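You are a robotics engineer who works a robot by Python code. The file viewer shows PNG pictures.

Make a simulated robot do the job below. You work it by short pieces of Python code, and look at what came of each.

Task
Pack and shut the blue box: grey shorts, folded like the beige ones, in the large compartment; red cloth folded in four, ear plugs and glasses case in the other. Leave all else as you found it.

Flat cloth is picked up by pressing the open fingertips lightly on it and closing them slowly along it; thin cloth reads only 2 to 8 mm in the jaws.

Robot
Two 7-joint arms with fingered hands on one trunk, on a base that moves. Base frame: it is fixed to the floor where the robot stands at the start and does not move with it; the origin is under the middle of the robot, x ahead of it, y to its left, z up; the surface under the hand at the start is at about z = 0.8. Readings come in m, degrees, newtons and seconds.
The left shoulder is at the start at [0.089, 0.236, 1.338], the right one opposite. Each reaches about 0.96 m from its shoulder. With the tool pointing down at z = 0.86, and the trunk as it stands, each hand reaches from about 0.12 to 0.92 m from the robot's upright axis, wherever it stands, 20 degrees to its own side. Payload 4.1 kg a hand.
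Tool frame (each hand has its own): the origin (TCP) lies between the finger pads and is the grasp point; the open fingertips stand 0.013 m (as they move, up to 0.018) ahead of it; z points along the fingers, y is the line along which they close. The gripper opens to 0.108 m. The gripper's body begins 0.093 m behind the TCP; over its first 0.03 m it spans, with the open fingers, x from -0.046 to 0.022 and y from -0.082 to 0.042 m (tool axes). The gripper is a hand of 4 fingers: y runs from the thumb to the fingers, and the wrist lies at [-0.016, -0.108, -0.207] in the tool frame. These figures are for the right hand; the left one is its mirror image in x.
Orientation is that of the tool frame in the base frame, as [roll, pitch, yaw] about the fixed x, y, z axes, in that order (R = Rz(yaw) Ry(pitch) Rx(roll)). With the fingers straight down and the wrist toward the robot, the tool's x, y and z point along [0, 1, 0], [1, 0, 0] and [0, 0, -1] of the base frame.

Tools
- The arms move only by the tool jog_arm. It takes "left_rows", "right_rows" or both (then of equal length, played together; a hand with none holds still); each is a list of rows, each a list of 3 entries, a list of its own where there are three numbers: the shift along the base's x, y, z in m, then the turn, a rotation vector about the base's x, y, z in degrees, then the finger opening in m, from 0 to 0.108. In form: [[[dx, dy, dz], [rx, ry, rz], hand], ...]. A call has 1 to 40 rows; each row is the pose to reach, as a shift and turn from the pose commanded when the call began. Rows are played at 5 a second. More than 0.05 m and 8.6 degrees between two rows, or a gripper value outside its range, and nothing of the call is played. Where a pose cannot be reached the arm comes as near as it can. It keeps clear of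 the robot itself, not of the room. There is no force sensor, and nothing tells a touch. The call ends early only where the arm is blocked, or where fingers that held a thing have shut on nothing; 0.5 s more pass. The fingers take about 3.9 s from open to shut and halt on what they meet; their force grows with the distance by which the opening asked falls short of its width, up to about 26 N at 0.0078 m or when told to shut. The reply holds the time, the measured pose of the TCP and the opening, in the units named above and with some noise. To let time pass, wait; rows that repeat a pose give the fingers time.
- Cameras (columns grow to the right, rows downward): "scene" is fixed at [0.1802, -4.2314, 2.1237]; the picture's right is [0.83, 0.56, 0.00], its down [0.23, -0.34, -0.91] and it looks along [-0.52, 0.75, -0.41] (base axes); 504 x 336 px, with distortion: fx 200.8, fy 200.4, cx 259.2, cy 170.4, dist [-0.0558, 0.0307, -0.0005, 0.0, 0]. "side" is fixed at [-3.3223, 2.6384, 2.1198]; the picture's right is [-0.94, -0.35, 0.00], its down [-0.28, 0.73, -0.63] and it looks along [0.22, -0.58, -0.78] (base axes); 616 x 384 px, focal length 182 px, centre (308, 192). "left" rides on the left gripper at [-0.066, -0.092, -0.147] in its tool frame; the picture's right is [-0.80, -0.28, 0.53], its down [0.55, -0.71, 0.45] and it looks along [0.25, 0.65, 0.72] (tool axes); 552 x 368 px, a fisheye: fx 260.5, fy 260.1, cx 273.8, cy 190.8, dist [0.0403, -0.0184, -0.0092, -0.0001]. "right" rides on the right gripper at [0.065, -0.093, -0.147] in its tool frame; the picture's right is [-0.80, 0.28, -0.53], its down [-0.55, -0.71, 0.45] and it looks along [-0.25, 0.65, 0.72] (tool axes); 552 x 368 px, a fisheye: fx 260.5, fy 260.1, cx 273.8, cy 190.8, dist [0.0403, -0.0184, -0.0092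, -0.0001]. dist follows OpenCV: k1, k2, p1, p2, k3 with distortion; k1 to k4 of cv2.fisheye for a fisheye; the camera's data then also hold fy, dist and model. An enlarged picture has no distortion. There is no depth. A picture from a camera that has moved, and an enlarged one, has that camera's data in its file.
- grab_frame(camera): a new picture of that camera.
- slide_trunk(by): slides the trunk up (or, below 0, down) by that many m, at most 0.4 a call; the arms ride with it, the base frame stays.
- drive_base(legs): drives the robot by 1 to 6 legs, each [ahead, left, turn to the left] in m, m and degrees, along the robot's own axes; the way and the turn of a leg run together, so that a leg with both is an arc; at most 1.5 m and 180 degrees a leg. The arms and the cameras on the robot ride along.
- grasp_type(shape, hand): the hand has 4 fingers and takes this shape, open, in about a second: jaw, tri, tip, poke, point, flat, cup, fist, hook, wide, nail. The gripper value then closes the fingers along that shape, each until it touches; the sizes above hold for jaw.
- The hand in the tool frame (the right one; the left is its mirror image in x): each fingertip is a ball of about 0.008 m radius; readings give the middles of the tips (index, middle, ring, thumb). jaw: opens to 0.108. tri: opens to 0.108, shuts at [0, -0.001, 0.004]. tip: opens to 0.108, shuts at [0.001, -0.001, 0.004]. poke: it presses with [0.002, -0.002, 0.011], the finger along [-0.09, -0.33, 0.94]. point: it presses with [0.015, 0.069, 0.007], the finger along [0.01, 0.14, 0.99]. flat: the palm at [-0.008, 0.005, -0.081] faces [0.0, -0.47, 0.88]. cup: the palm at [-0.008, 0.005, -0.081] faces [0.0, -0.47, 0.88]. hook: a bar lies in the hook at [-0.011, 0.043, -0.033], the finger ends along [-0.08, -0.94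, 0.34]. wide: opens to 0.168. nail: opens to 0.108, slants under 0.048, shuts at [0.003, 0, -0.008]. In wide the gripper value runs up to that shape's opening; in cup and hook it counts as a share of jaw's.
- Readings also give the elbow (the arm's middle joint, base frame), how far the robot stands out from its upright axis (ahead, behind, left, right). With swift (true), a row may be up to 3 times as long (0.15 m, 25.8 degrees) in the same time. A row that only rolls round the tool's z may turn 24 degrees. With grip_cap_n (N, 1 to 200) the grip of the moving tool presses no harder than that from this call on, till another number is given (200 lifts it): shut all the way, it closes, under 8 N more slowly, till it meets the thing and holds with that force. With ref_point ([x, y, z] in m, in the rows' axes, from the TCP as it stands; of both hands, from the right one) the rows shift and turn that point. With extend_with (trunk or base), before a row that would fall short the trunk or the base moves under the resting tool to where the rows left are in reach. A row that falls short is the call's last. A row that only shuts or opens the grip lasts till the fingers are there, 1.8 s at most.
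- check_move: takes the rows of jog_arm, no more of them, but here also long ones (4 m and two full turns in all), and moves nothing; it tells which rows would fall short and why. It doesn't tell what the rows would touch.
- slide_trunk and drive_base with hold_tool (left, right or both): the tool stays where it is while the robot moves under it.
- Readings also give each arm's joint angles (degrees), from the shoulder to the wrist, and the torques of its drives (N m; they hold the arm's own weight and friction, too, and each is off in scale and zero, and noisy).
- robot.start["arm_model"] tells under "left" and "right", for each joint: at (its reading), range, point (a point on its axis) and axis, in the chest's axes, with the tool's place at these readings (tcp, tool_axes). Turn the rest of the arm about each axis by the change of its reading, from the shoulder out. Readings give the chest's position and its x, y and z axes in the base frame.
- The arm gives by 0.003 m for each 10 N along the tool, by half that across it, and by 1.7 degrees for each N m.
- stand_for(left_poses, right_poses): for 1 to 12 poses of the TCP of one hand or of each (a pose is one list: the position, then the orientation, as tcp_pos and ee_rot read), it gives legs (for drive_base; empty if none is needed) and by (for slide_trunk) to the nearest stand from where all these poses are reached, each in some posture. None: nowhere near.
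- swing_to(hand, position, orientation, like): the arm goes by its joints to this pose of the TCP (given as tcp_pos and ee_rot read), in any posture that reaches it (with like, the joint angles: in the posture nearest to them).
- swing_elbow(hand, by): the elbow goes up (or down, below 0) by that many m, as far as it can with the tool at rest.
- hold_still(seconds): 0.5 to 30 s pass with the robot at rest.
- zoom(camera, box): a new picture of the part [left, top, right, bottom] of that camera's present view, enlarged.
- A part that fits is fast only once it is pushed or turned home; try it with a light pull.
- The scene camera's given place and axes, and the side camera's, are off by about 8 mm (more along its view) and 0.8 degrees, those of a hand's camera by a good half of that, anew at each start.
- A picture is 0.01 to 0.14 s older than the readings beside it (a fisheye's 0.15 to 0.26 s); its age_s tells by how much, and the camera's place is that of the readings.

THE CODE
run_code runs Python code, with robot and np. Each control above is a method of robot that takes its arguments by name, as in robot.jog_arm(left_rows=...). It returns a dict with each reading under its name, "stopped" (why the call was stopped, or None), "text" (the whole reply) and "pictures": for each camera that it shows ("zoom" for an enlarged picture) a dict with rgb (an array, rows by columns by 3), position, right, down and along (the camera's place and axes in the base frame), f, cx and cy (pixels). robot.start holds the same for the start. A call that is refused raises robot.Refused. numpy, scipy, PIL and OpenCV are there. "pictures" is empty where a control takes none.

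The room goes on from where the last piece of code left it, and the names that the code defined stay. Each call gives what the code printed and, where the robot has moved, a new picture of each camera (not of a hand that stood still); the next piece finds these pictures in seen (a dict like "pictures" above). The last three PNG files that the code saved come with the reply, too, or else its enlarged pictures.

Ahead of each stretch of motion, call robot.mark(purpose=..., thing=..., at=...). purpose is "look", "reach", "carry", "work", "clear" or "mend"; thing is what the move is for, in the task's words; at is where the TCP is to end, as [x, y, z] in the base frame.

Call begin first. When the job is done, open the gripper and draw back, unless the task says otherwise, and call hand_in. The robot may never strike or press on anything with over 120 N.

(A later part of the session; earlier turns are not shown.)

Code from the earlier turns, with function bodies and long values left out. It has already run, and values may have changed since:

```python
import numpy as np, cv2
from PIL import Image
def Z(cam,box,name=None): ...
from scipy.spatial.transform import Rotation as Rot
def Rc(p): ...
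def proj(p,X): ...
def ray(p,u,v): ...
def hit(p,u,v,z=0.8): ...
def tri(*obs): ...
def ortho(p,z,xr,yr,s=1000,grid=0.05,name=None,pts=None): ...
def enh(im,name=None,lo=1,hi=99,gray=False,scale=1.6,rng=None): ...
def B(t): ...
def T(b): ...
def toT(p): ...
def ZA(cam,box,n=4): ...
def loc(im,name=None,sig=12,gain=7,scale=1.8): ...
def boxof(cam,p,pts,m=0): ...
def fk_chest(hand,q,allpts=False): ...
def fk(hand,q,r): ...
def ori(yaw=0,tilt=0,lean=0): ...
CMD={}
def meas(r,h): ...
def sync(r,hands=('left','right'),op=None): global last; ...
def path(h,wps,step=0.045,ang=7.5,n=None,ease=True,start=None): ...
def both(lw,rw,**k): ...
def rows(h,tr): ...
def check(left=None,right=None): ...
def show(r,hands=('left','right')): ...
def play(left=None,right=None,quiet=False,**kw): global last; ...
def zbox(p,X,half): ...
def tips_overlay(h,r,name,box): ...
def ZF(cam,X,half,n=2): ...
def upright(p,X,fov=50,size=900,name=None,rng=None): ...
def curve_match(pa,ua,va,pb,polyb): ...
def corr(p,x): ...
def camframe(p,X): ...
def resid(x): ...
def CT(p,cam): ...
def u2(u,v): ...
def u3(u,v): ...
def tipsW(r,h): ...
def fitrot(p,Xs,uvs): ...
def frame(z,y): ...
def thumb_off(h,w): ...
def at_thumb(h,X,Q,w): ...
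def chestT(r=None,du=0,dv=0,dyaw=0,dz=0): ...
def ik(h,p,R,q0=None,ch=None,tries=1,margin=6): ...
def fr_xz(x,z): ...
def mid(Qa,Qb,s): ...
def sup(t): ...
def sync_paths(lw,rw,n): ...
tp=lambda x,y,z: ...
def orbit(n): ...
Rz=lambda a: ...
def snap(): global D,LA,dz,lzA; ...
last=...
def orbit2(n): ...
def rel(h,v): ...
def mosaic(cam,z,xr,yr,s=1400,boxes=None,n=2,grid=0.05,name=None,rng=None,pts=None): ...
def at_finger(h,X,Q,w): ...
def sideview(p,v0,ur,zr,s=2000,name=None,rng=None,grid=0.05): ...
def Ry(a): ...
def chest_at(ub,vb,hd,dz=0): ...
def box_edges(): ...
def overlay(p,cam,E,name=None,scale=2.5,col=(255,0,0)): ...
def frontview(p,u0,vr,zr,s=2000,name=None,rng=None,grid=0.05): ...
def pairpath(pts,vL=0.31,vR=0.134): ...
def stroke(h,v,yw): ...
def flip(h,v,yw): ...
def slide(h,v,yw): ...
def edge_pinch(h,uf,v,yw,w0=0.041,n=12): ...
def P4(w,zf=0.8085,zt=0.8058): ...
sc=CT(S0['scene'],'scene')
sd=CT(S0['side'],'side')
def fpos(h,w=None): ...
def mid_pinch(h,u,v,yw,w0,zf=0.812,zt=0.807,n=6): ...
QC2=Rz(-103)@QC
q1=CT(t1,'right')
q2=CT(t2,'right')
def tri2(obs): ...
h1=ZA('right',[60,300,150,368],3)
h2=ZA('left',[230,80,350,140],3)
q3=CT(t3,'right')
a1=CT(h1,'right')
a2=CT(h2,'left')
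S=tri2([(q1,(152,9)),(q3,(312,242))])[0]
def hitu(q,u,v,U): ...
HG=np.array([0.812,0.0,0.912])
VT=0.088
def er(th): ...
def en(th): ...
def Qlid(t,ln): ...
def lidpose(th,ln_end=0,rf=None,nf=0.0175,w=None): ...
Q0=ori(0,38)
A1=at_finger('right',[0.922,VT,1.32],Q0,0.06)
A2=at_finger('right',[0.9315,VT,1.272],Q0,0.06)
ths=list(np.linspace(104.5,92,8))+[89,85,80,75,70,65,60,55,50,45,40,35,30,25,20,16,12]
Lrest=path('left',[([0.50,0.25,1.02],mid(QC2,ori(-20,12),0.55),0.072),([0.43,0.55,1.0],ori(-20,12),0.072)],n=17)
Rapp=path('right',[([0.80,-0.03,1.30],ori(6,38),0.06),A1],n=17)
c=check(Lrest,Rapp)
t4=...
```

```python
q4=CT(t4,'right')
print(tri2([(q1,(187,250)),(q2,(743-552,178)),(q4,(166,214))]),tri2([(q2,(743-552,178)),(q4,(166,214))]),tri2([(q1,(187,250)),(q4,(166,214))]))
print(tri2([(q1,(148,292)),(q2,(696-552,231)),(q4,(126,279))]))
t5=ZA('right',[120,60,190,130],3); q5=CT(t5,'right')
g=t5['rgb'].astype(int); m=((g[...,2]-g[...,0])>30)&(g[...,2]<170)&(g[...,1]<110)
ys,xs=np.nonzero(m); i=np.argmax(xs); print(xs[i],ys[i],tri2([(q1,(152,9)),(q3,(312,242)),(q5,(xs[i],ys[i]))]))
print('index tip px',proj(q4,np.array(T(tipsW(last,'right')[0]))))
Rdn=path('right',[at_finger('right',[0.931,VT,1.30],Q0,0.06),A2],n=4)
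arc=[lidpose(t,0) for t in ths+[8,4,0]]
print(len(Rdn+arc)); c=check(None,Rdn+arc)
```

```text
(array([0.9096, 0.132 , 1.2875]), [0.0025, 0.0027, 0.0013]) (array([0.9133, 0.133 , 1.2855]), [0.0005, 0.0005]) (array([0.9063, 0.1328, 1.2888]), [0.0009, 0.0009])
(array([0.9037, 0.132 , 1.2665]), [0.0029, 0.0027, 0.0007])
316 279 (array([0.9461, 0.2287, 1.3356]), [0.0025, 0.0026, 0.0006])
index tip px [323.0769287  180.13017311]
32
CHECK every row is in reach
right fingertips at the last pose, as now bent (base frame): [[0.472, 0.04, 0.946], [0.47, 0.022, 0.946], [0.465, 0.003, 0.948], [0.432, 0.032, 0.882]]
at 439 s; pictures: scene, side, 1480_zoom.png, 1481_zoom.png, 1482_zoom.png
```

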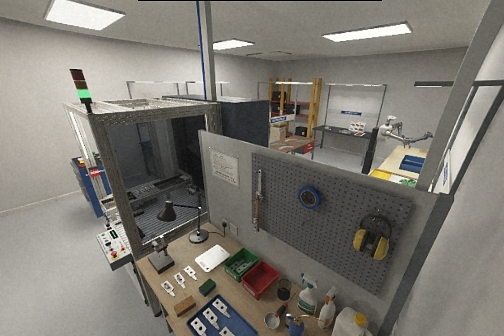

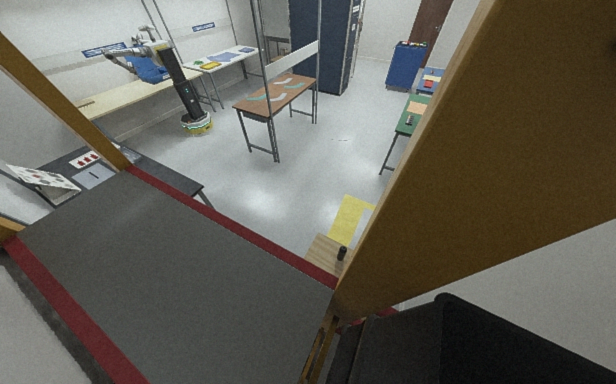

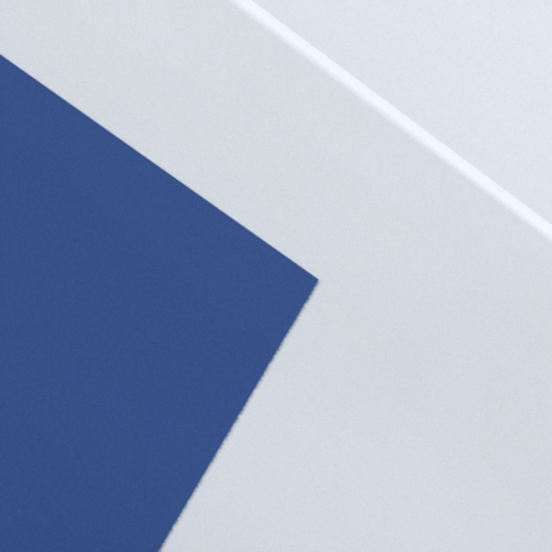

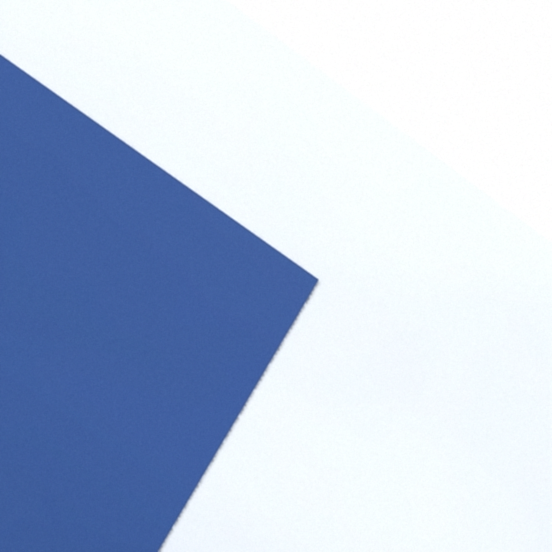

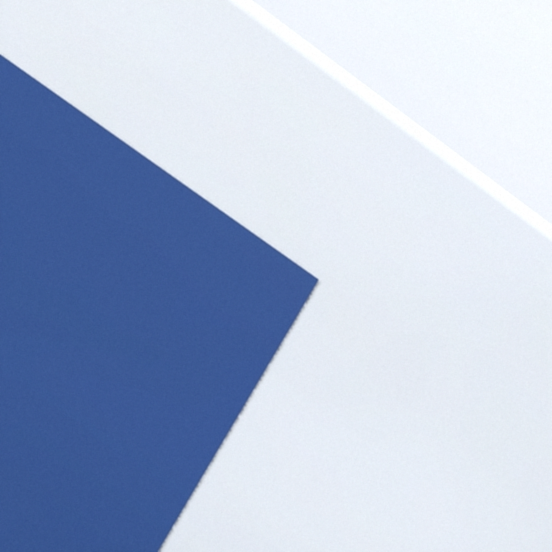

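```python
r=play(None,Rdn)
print(np.array([T(x) for x in tipsW(r,'right')]).round(4))
if not r['stopped'] and np.linalg.norm(meas(r,'right')[0]-CMD['right'][0])<0.003:
    robot.mark(purpose='work',thing='lid of the blue box',at=B(arc[-1][0]).tolist())
    r=play(None,arc[:11])
    print(np.array([T(x) for x in tipsW(r,'right')]).round(4))
    t4=ZA('right',[170,130,350,330],3); Image.fromarray(t4['rgb']).save('o1.png')
```

```text
right T [0.8999 0.0885 1.2526] err [0.0008 0.0005 0.0008] rot err 0.2 w 0.0598 q [68.6, 35.7, -54.3, 76.4, 8.7, -53.5, 68.1] tq [28.16, 12.33, 7.74, 3.7, -1.14, 0.27, -0.06] elbow [ 0.43 -0.13  1.25]
t 440.6 stopped None
[[0.9333 0.0975 1.2736]
 [0.9321 0.0786 1.273 ]
 [0.9307 0.0604 1.2775]
 [0.8714 0.0843 1.2263]]
right T [0.7467 0.088  1.2774] err [-0.0002 -0.      0.0006] rot err 0.4 w 0.0223 q [65.4, 47.2, -51.2, 111.5, 19.7, -80.2, 70.2] tq [25.47, 11.46, 8.58, 2.65, -1.61, 0.96, 0.08] elbow [ 0.39 -0.2   1.27]
t 443.4 stopped None
[[0.7626 0.0957 1.2823]
 [0.7627 0.0785 1.283 ]
 [0.7683 0.0603 1.2901]
 [0.7402 0.0888 1.2734]]
at 443 s; pictures: scene, right, side, o1.png
```

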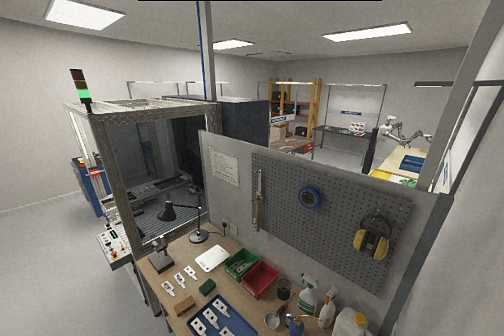

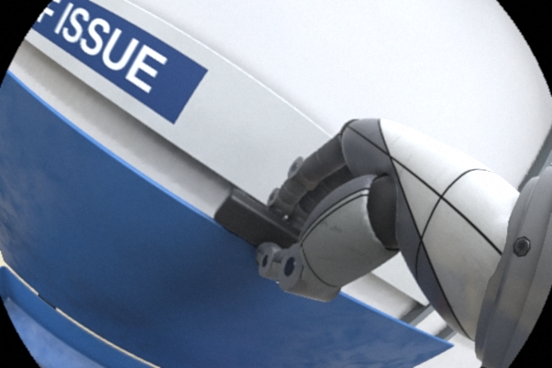

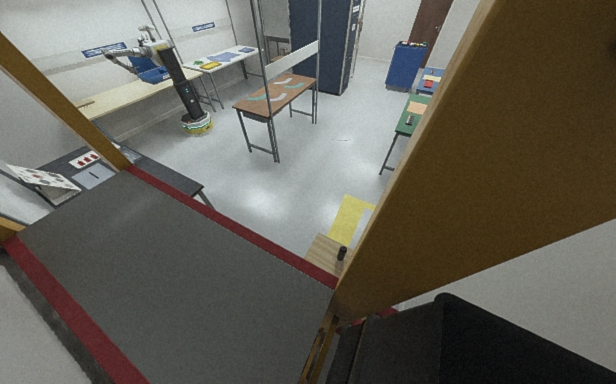

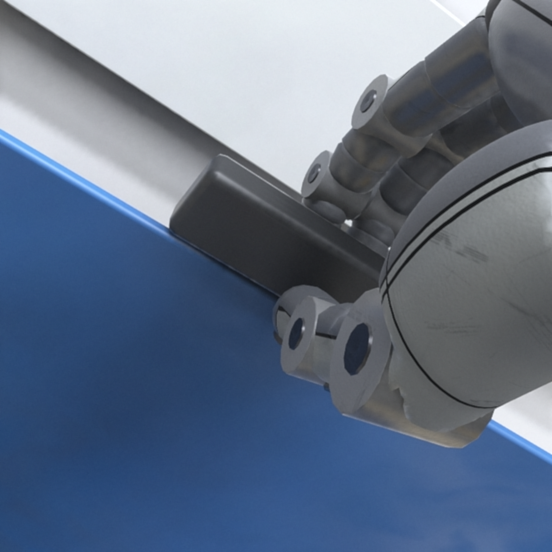

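```python
print(last['right_fingertips'],last['right_gripper_width'],CMD['right'][2],ths[10])
tp=np.array([T(x) for x in tipsW(last,'right')])
for x in tp: print('r %.4f n %.4f'%((x-HG)@er(80),(x-HG)@en(80)))
q4=CT(t4,'right')
for px in [(216,157),(170,227)]:
    d=ray(q4,*px); o=np.array(q4['position']); X=o+d*(0.132-o[1])/d[1]; print(X.round(4),'r %.4f n %.4f'%((X-HG)@er(80),(X-HG)@en(80)))
pl=robot.grab_frame(camera='left')['pictures']['left']
overlay(pl,'left',box_edges(),'o1.png');
```

```text
[[0.0078, 0.0161, 0.0038], [-0.0093, 0.0167, 0.0032], [-0.0275, 0.0252, -0.0001], [0.0008, -0.0077, 0.0001]] 0.0223 0.02 80
r 0.3732 n 0.0157
r 0.3739 n 0.0159
r 0.3799 n 0.0226
r 0.3684 n -0.0080
[0.7583 0.132  1.2895] r 0.3811 n 0.0127
[0.7491 0.132  1.2683] r 0.3618 n -0.0000
at 443 s; pictures: o1.png
```

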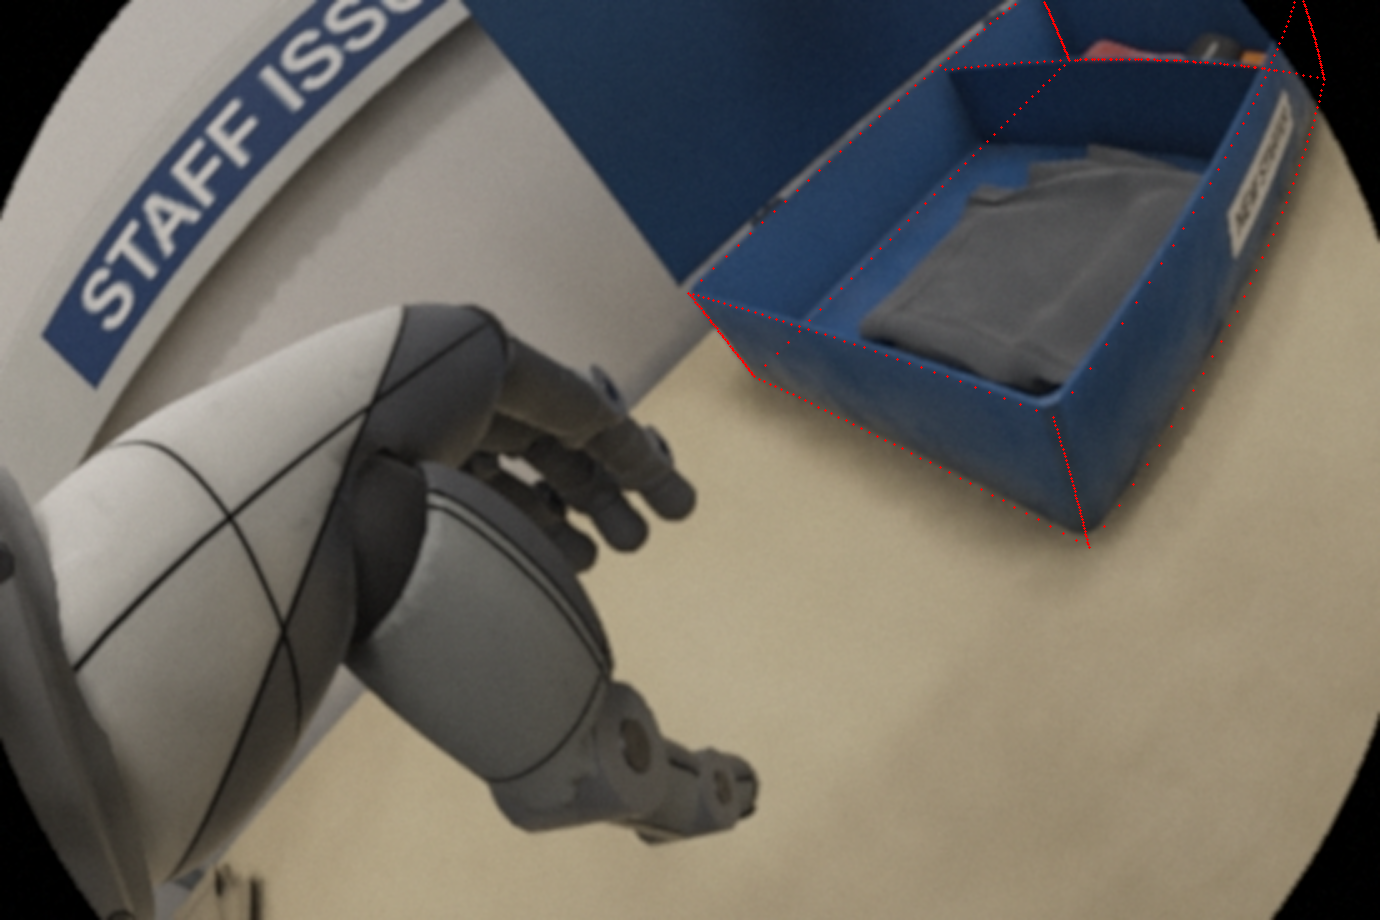

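```python
def lid2(th,w=0.027,dn=0.0):
    t=np.interp(th,[0,20,45,65,80],[60,52,40,28,30])
    rt=np.interp(th,[0,55,70,80],[0.375,0.374,0.369,0.368])
    X=HG+rt*er(th)+(-0.008+dn)*en(th)+[0,VT,0]
    return at_thumb('right',X,ori(0,t),w)
ths2=[79.5,77,73,68,63,58,53,48,43,38,33,28,23,18,14,11,9]
arc2=[lid2(t) for t in ths2]
print((arc2[0][0]-CMD['right'][0]).round(4))
c=check(None,arc2+[lid2(5),lid2(2),lid2(0),lid2(-1.5)])
if 'every row' in c['text']:
    r=play(None,arc2)
    tp=np.array([T(x) for x in tipsW(last,'right')])
    for x in tp: print(x.round(4),'r %.4f n %.4f'%((x-HG)@er(9),(x-HG)@en(9)))
    t4=ZA('right',[170,130,350,330],3); Image.fromarray(t4['rgb']).save('o1.png')
    b=zbox(sc,np.array([0.46,0.083,0.94]),14); p=ZA('scene',b,4)
    sideview(CT(p,'scene'),0.083,(0.3,0.6),(0.84,1.08),s=3000,name='o2.png',grid=0.025)
```

```text
[0.0069 0.0008 0.0087]
CHECK every row is in reach
right fingertips at the last pose, as now bent (base frame): [[0.464, 0.04, 0.926], [0.463, 0.024, 0.927], [0.462, 0.005, 0.936], [0.449, 0.035, 0.907]]
right T [0.4483 0.0881 0.9821] err [-0.0013 -0.0007  0.0002] rot err 0.1 w 0.0253 q [21.7, 46.5, -87.5, 119.4, -70.5, -88.8, 106.5] tq [13.44, 10.24, 6.27, 9.32, -1.76, -0.64, 0.04] elbow [ 0.19 -0.26  1.06]
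t 447.3 stopped None
[0.4601 0.0961 0.9947] r 0.3605 n 0.0266
[0.4618 0.0792 0.9967] r 0.3591 n 0.0289
[0.4601 0.0616 0.9998] r 0.3613 n 0.0317
[0.442  0.0892 0.9729] r 0.3750 n 0.0022
at 447 s; pictures: scene, right, side, o1.png, o2.png
```

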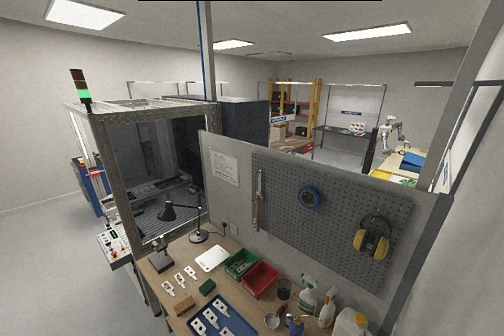

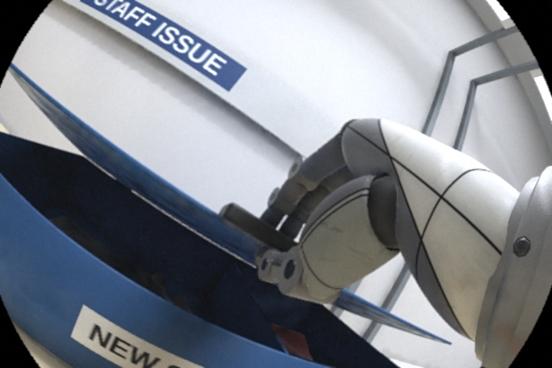

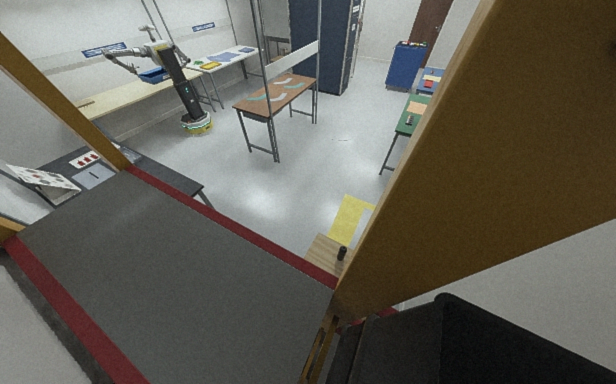

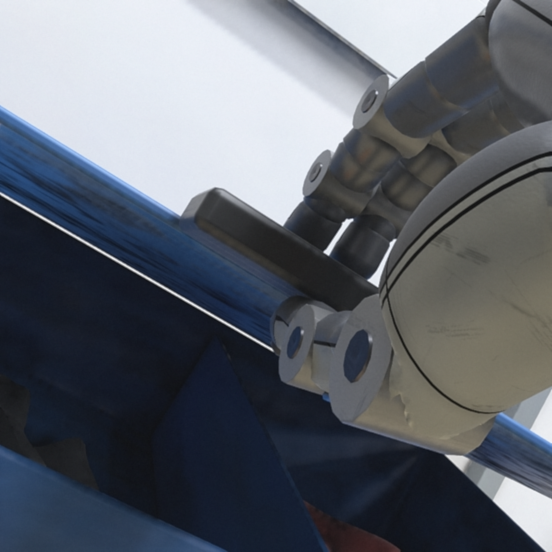

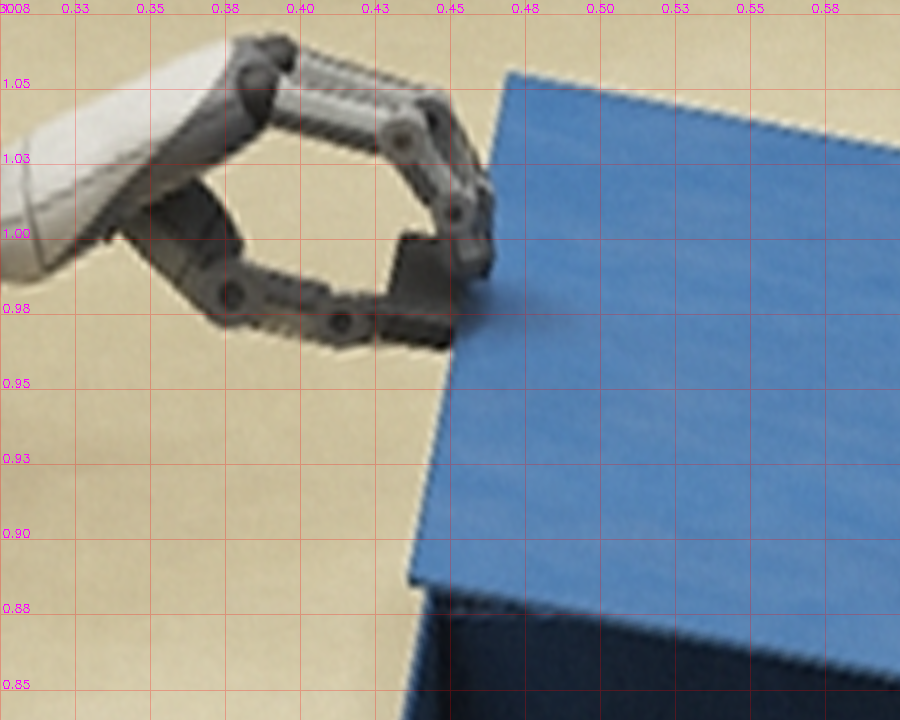

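```python
arc3=[lid2(t) for t in (7,4.5,2.3,0.6,-0.5,-1.1)]
F=arc3[-1][0]+arc3[-1][1]@np.array([0,0.027/2+0.008,0.004]); print(F)
Qe=arc3[-1][1]
rel=[at_finger('right',F+[0,0,-0.001*i],Qe,w) for i,w in enumerate((0.032,0.037,0.042,0.047,0.047))]
c=check(None,arc3+rel)
if 'every row' in c['text']:
    r=play(None,arc3+rel)
    tp=np.array([T(x) for x in tipsW(last,'right')]); print(tp.round(4))
    t4=ZA('right',[100,100,350,330],3); Image.fromarray(t4['rgb']).save('o1.png')
    b=zbox(sc,np.array([0.55,-0.1,0.9]),26); p=ZA('scene',b,4)
    sideview(CT(p,'scene'),-0.226,(0.3,0.76),(0.78,1.08),s=2400,name='o2.png',grid=0.05)
    a=ZA('left',[260,20,552,220],3); Image.fromarray(np.clip(a['f32']*1.2,0,255).astype(np.uint8)).resize((1104,1104*a['rgb'].shape[0]//a['rgb'].shape[1]),Image.BICUBIC).save('o3.png')
```

```text
[0.45933871 0.088755   0.93310851]
CHECK every row is in reach
right fingertips at the last pose, as now bent (base frame): [[0.46, 0.041, 0.917], [0.459, 0.024, 0.919], [0.455, 0.006, 0.922], [0.443, 0.036, 0.894]]
right T [0.4399 0.0885 0.9042] err [-0.0002 -0.0003  0.0004] rot err 0.1 w 0.0469 q [18.6, 42.2, -89.5, 103.3, -78.1, -89.1, 118.4] tq [9.5, 9.61, 5.02, 7.87, -1.15, -0.69, -0.02] elbow [ 0.18 -0.23  1.04]
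t 450.4 stopped None
[[0.4596 0.0961 0.9293]
 [0.4581 0.0794 0.9292]
 [0.4559 0.0615 0.9322]
 [0.4268 0.0857 0.8763]]
at 450 s; pictures: scene, right, side, o1.png, o2.png, o3.png
```

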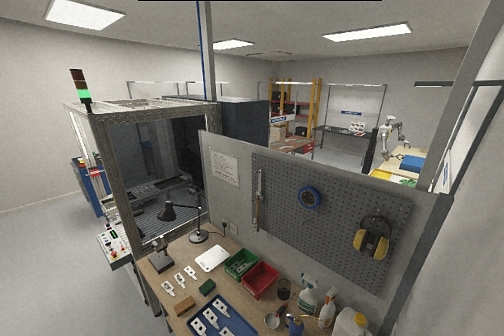

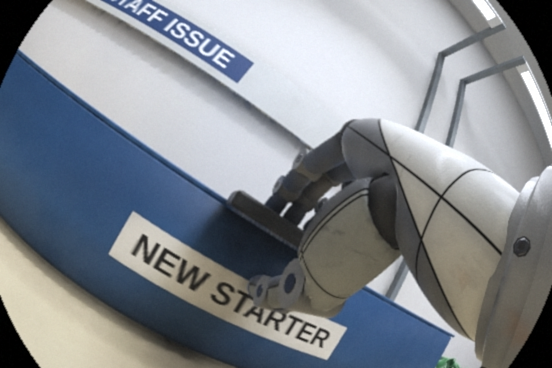

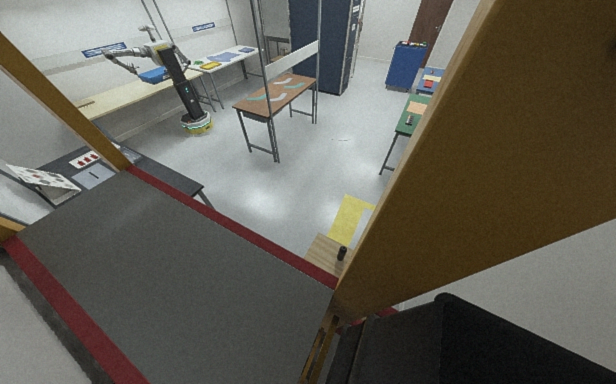

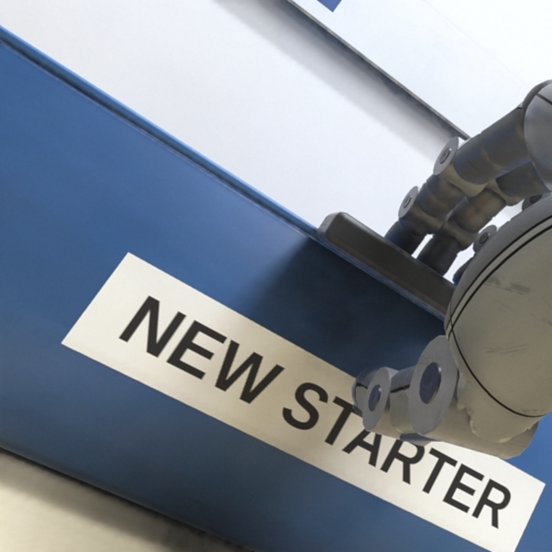

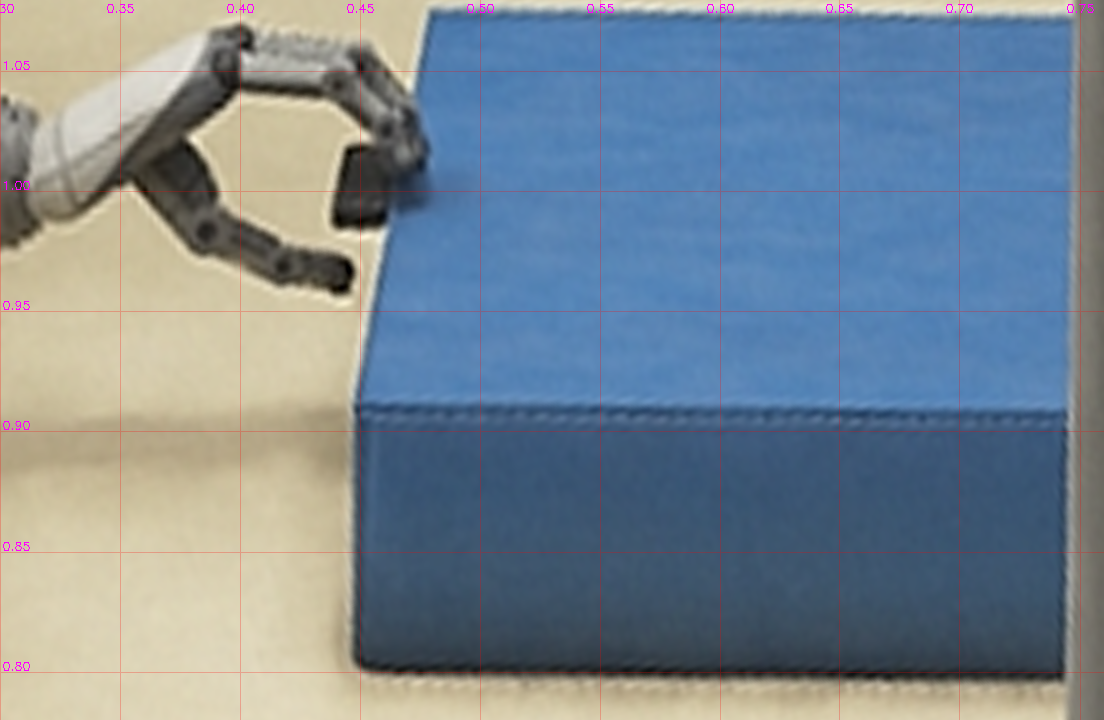

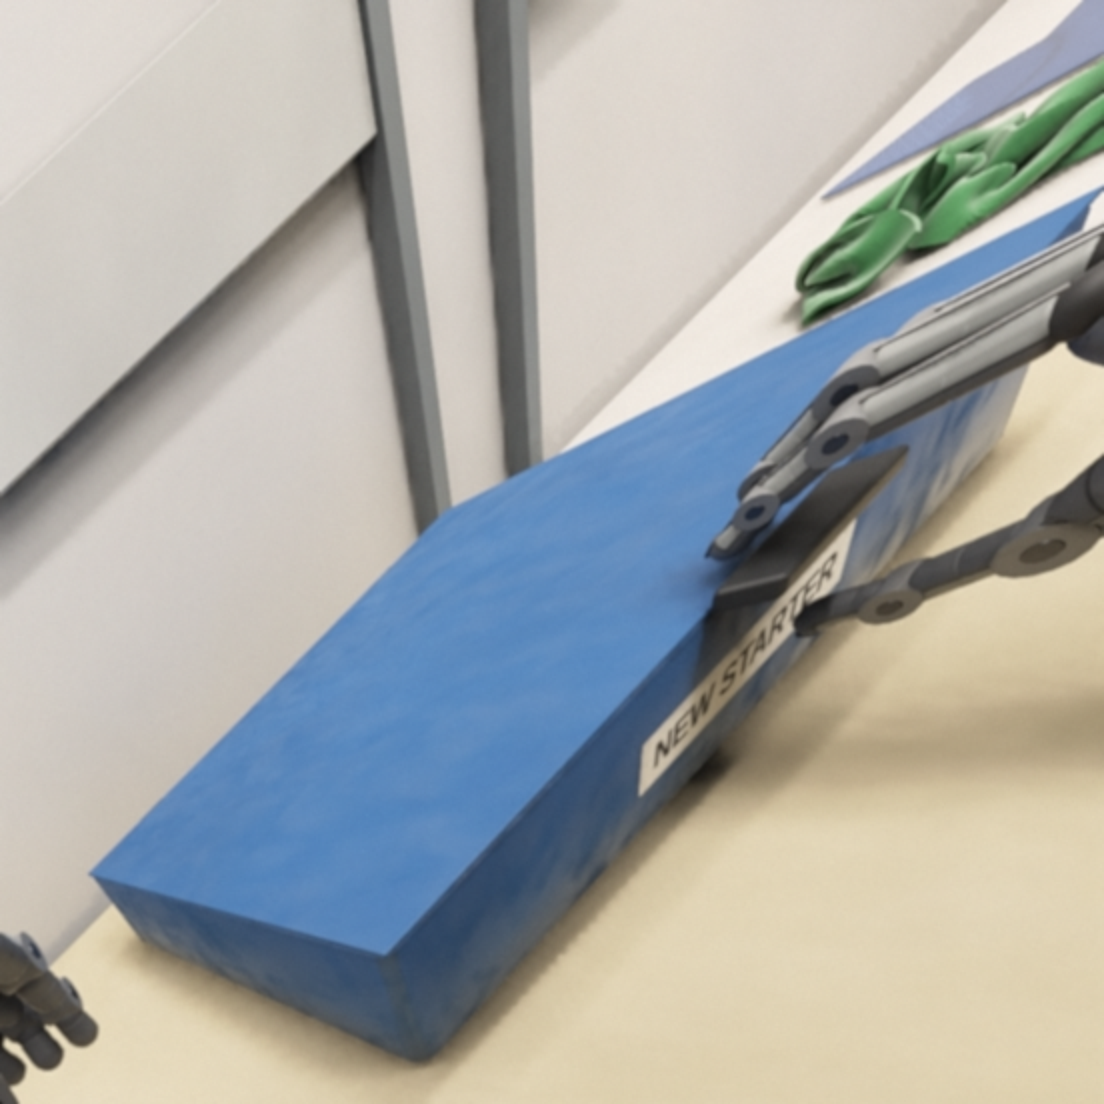

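```python
p0=CMD['right'][0]
R=path('right',[(p0+[-0.03,-0.02,0.006],ori(0,56),0.06),([0.385,-0.04,0.95],ori(0,42),0.085),([0.38,-0.16,1.04],ori(0,22),0.1)],step=0.035,ang=6)
c=check(None,R)
if 'every row' in c['text']:
    robot.mark(purpose='clear',thing='blue box',at=B(R[-1][0]).tolist())
    r=play(None,R)
    b=zbox(sc,np.array([0.55,0.1,0.9]),36); p=ZA('scene',b,4); Image.fromarray(p['rgb']).resize((1008,672),Image.BICUBIC).save('o1.png')
    b=zbox(sd,np.array([0.6,0.7,0.85]),75); p2=ZA('side',b,3); Image.fromarray(p2['rgb']).resize((1232,768),Image.BICUBIC).save('o2.png')
    pr=robot.grab_frame(camera='right')['pictures']['right']; overlay(pr,'right',box_edges(),'o3.png',scale=2)
```

```text
CHECK every row is in reach
right fingertips at the last pose, as now bent (base frame): [[0.389, -0.201, 1.048], [0.387, -0.218, 1.048], [0.384, -0.236, 1.052], [0.33, -0.205, 1.026]]
right T [ 0.3797 -0.1601  1.0399] err [-0.0003 -0.0001 -0.0001] rot err 0.0 w 0.101 q [23.1, 109.1, -87.3, 141.3, -47.2, -49.6, 133.7] tq [5.71, 22.42, 4.74, 4.53, -0.89, -1.07, 0.04] elbow [ 0.07 -0.38  1.42]
t 453.6 stopped None
at 454 s; pictures: scene, right, side, o1.png, o2.png, o3.png
```

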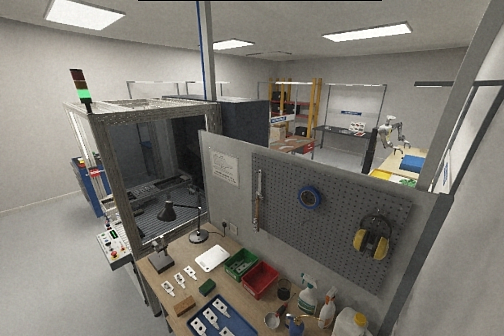

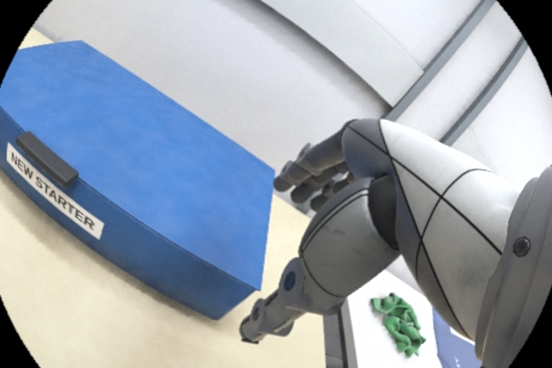

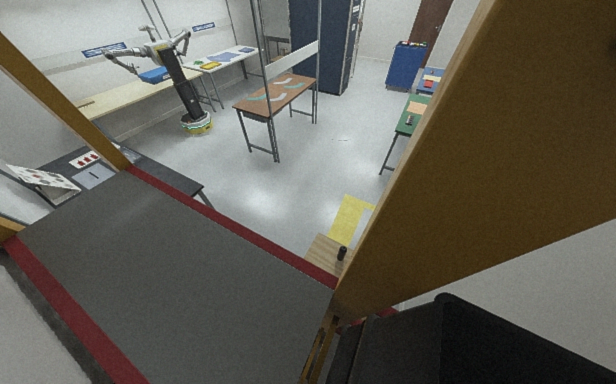

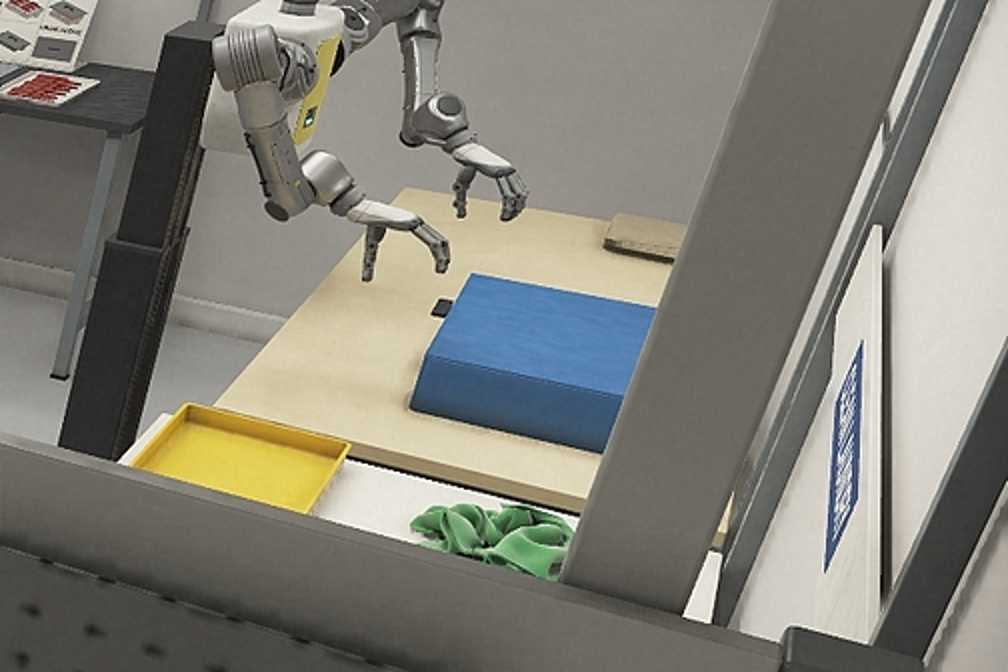

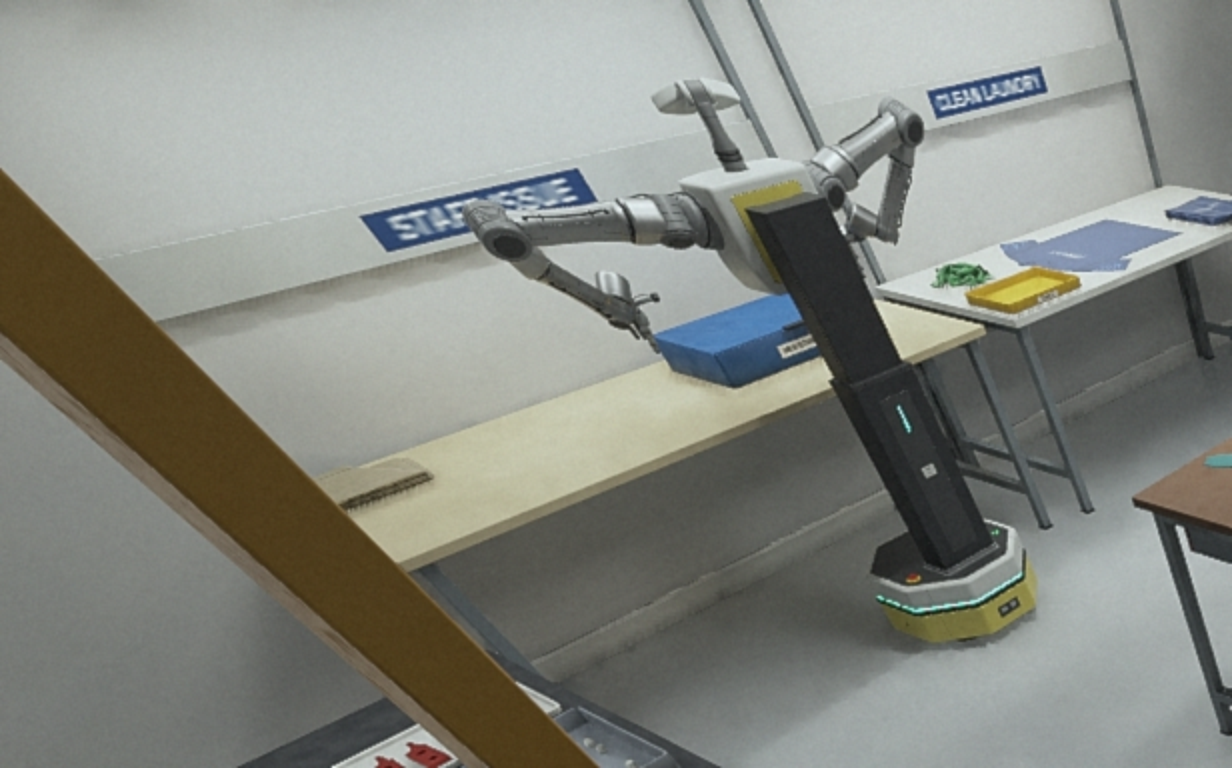

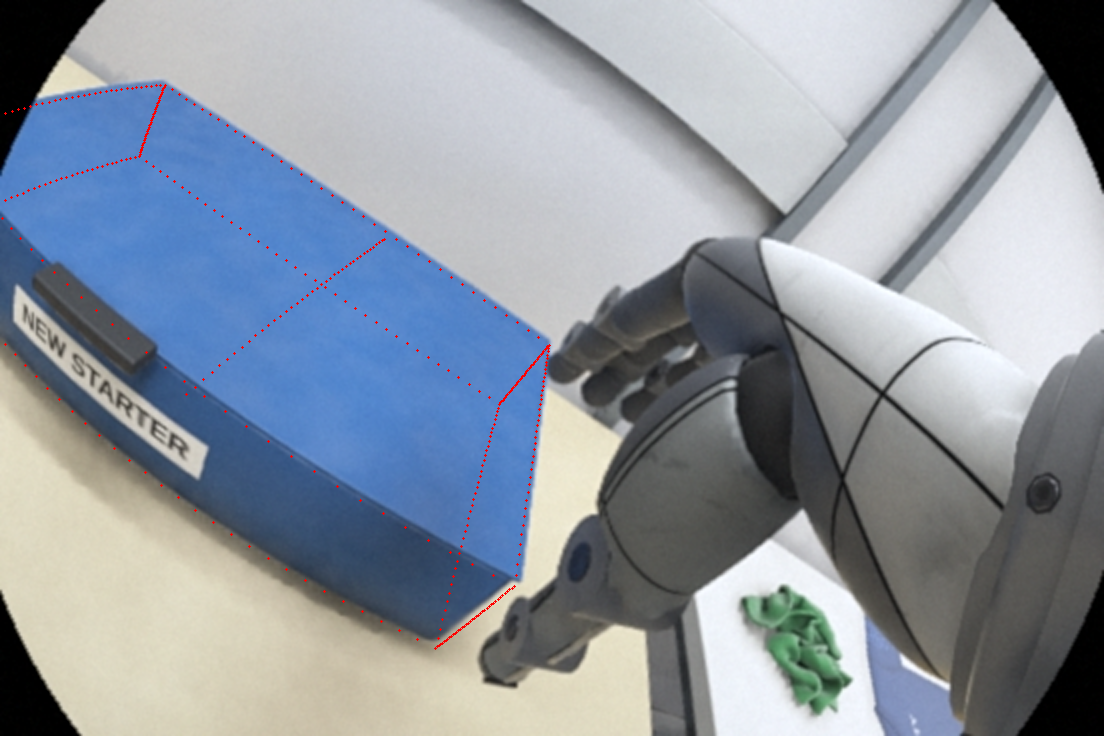

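Request:
hand_in()

```text
Handed in.
```

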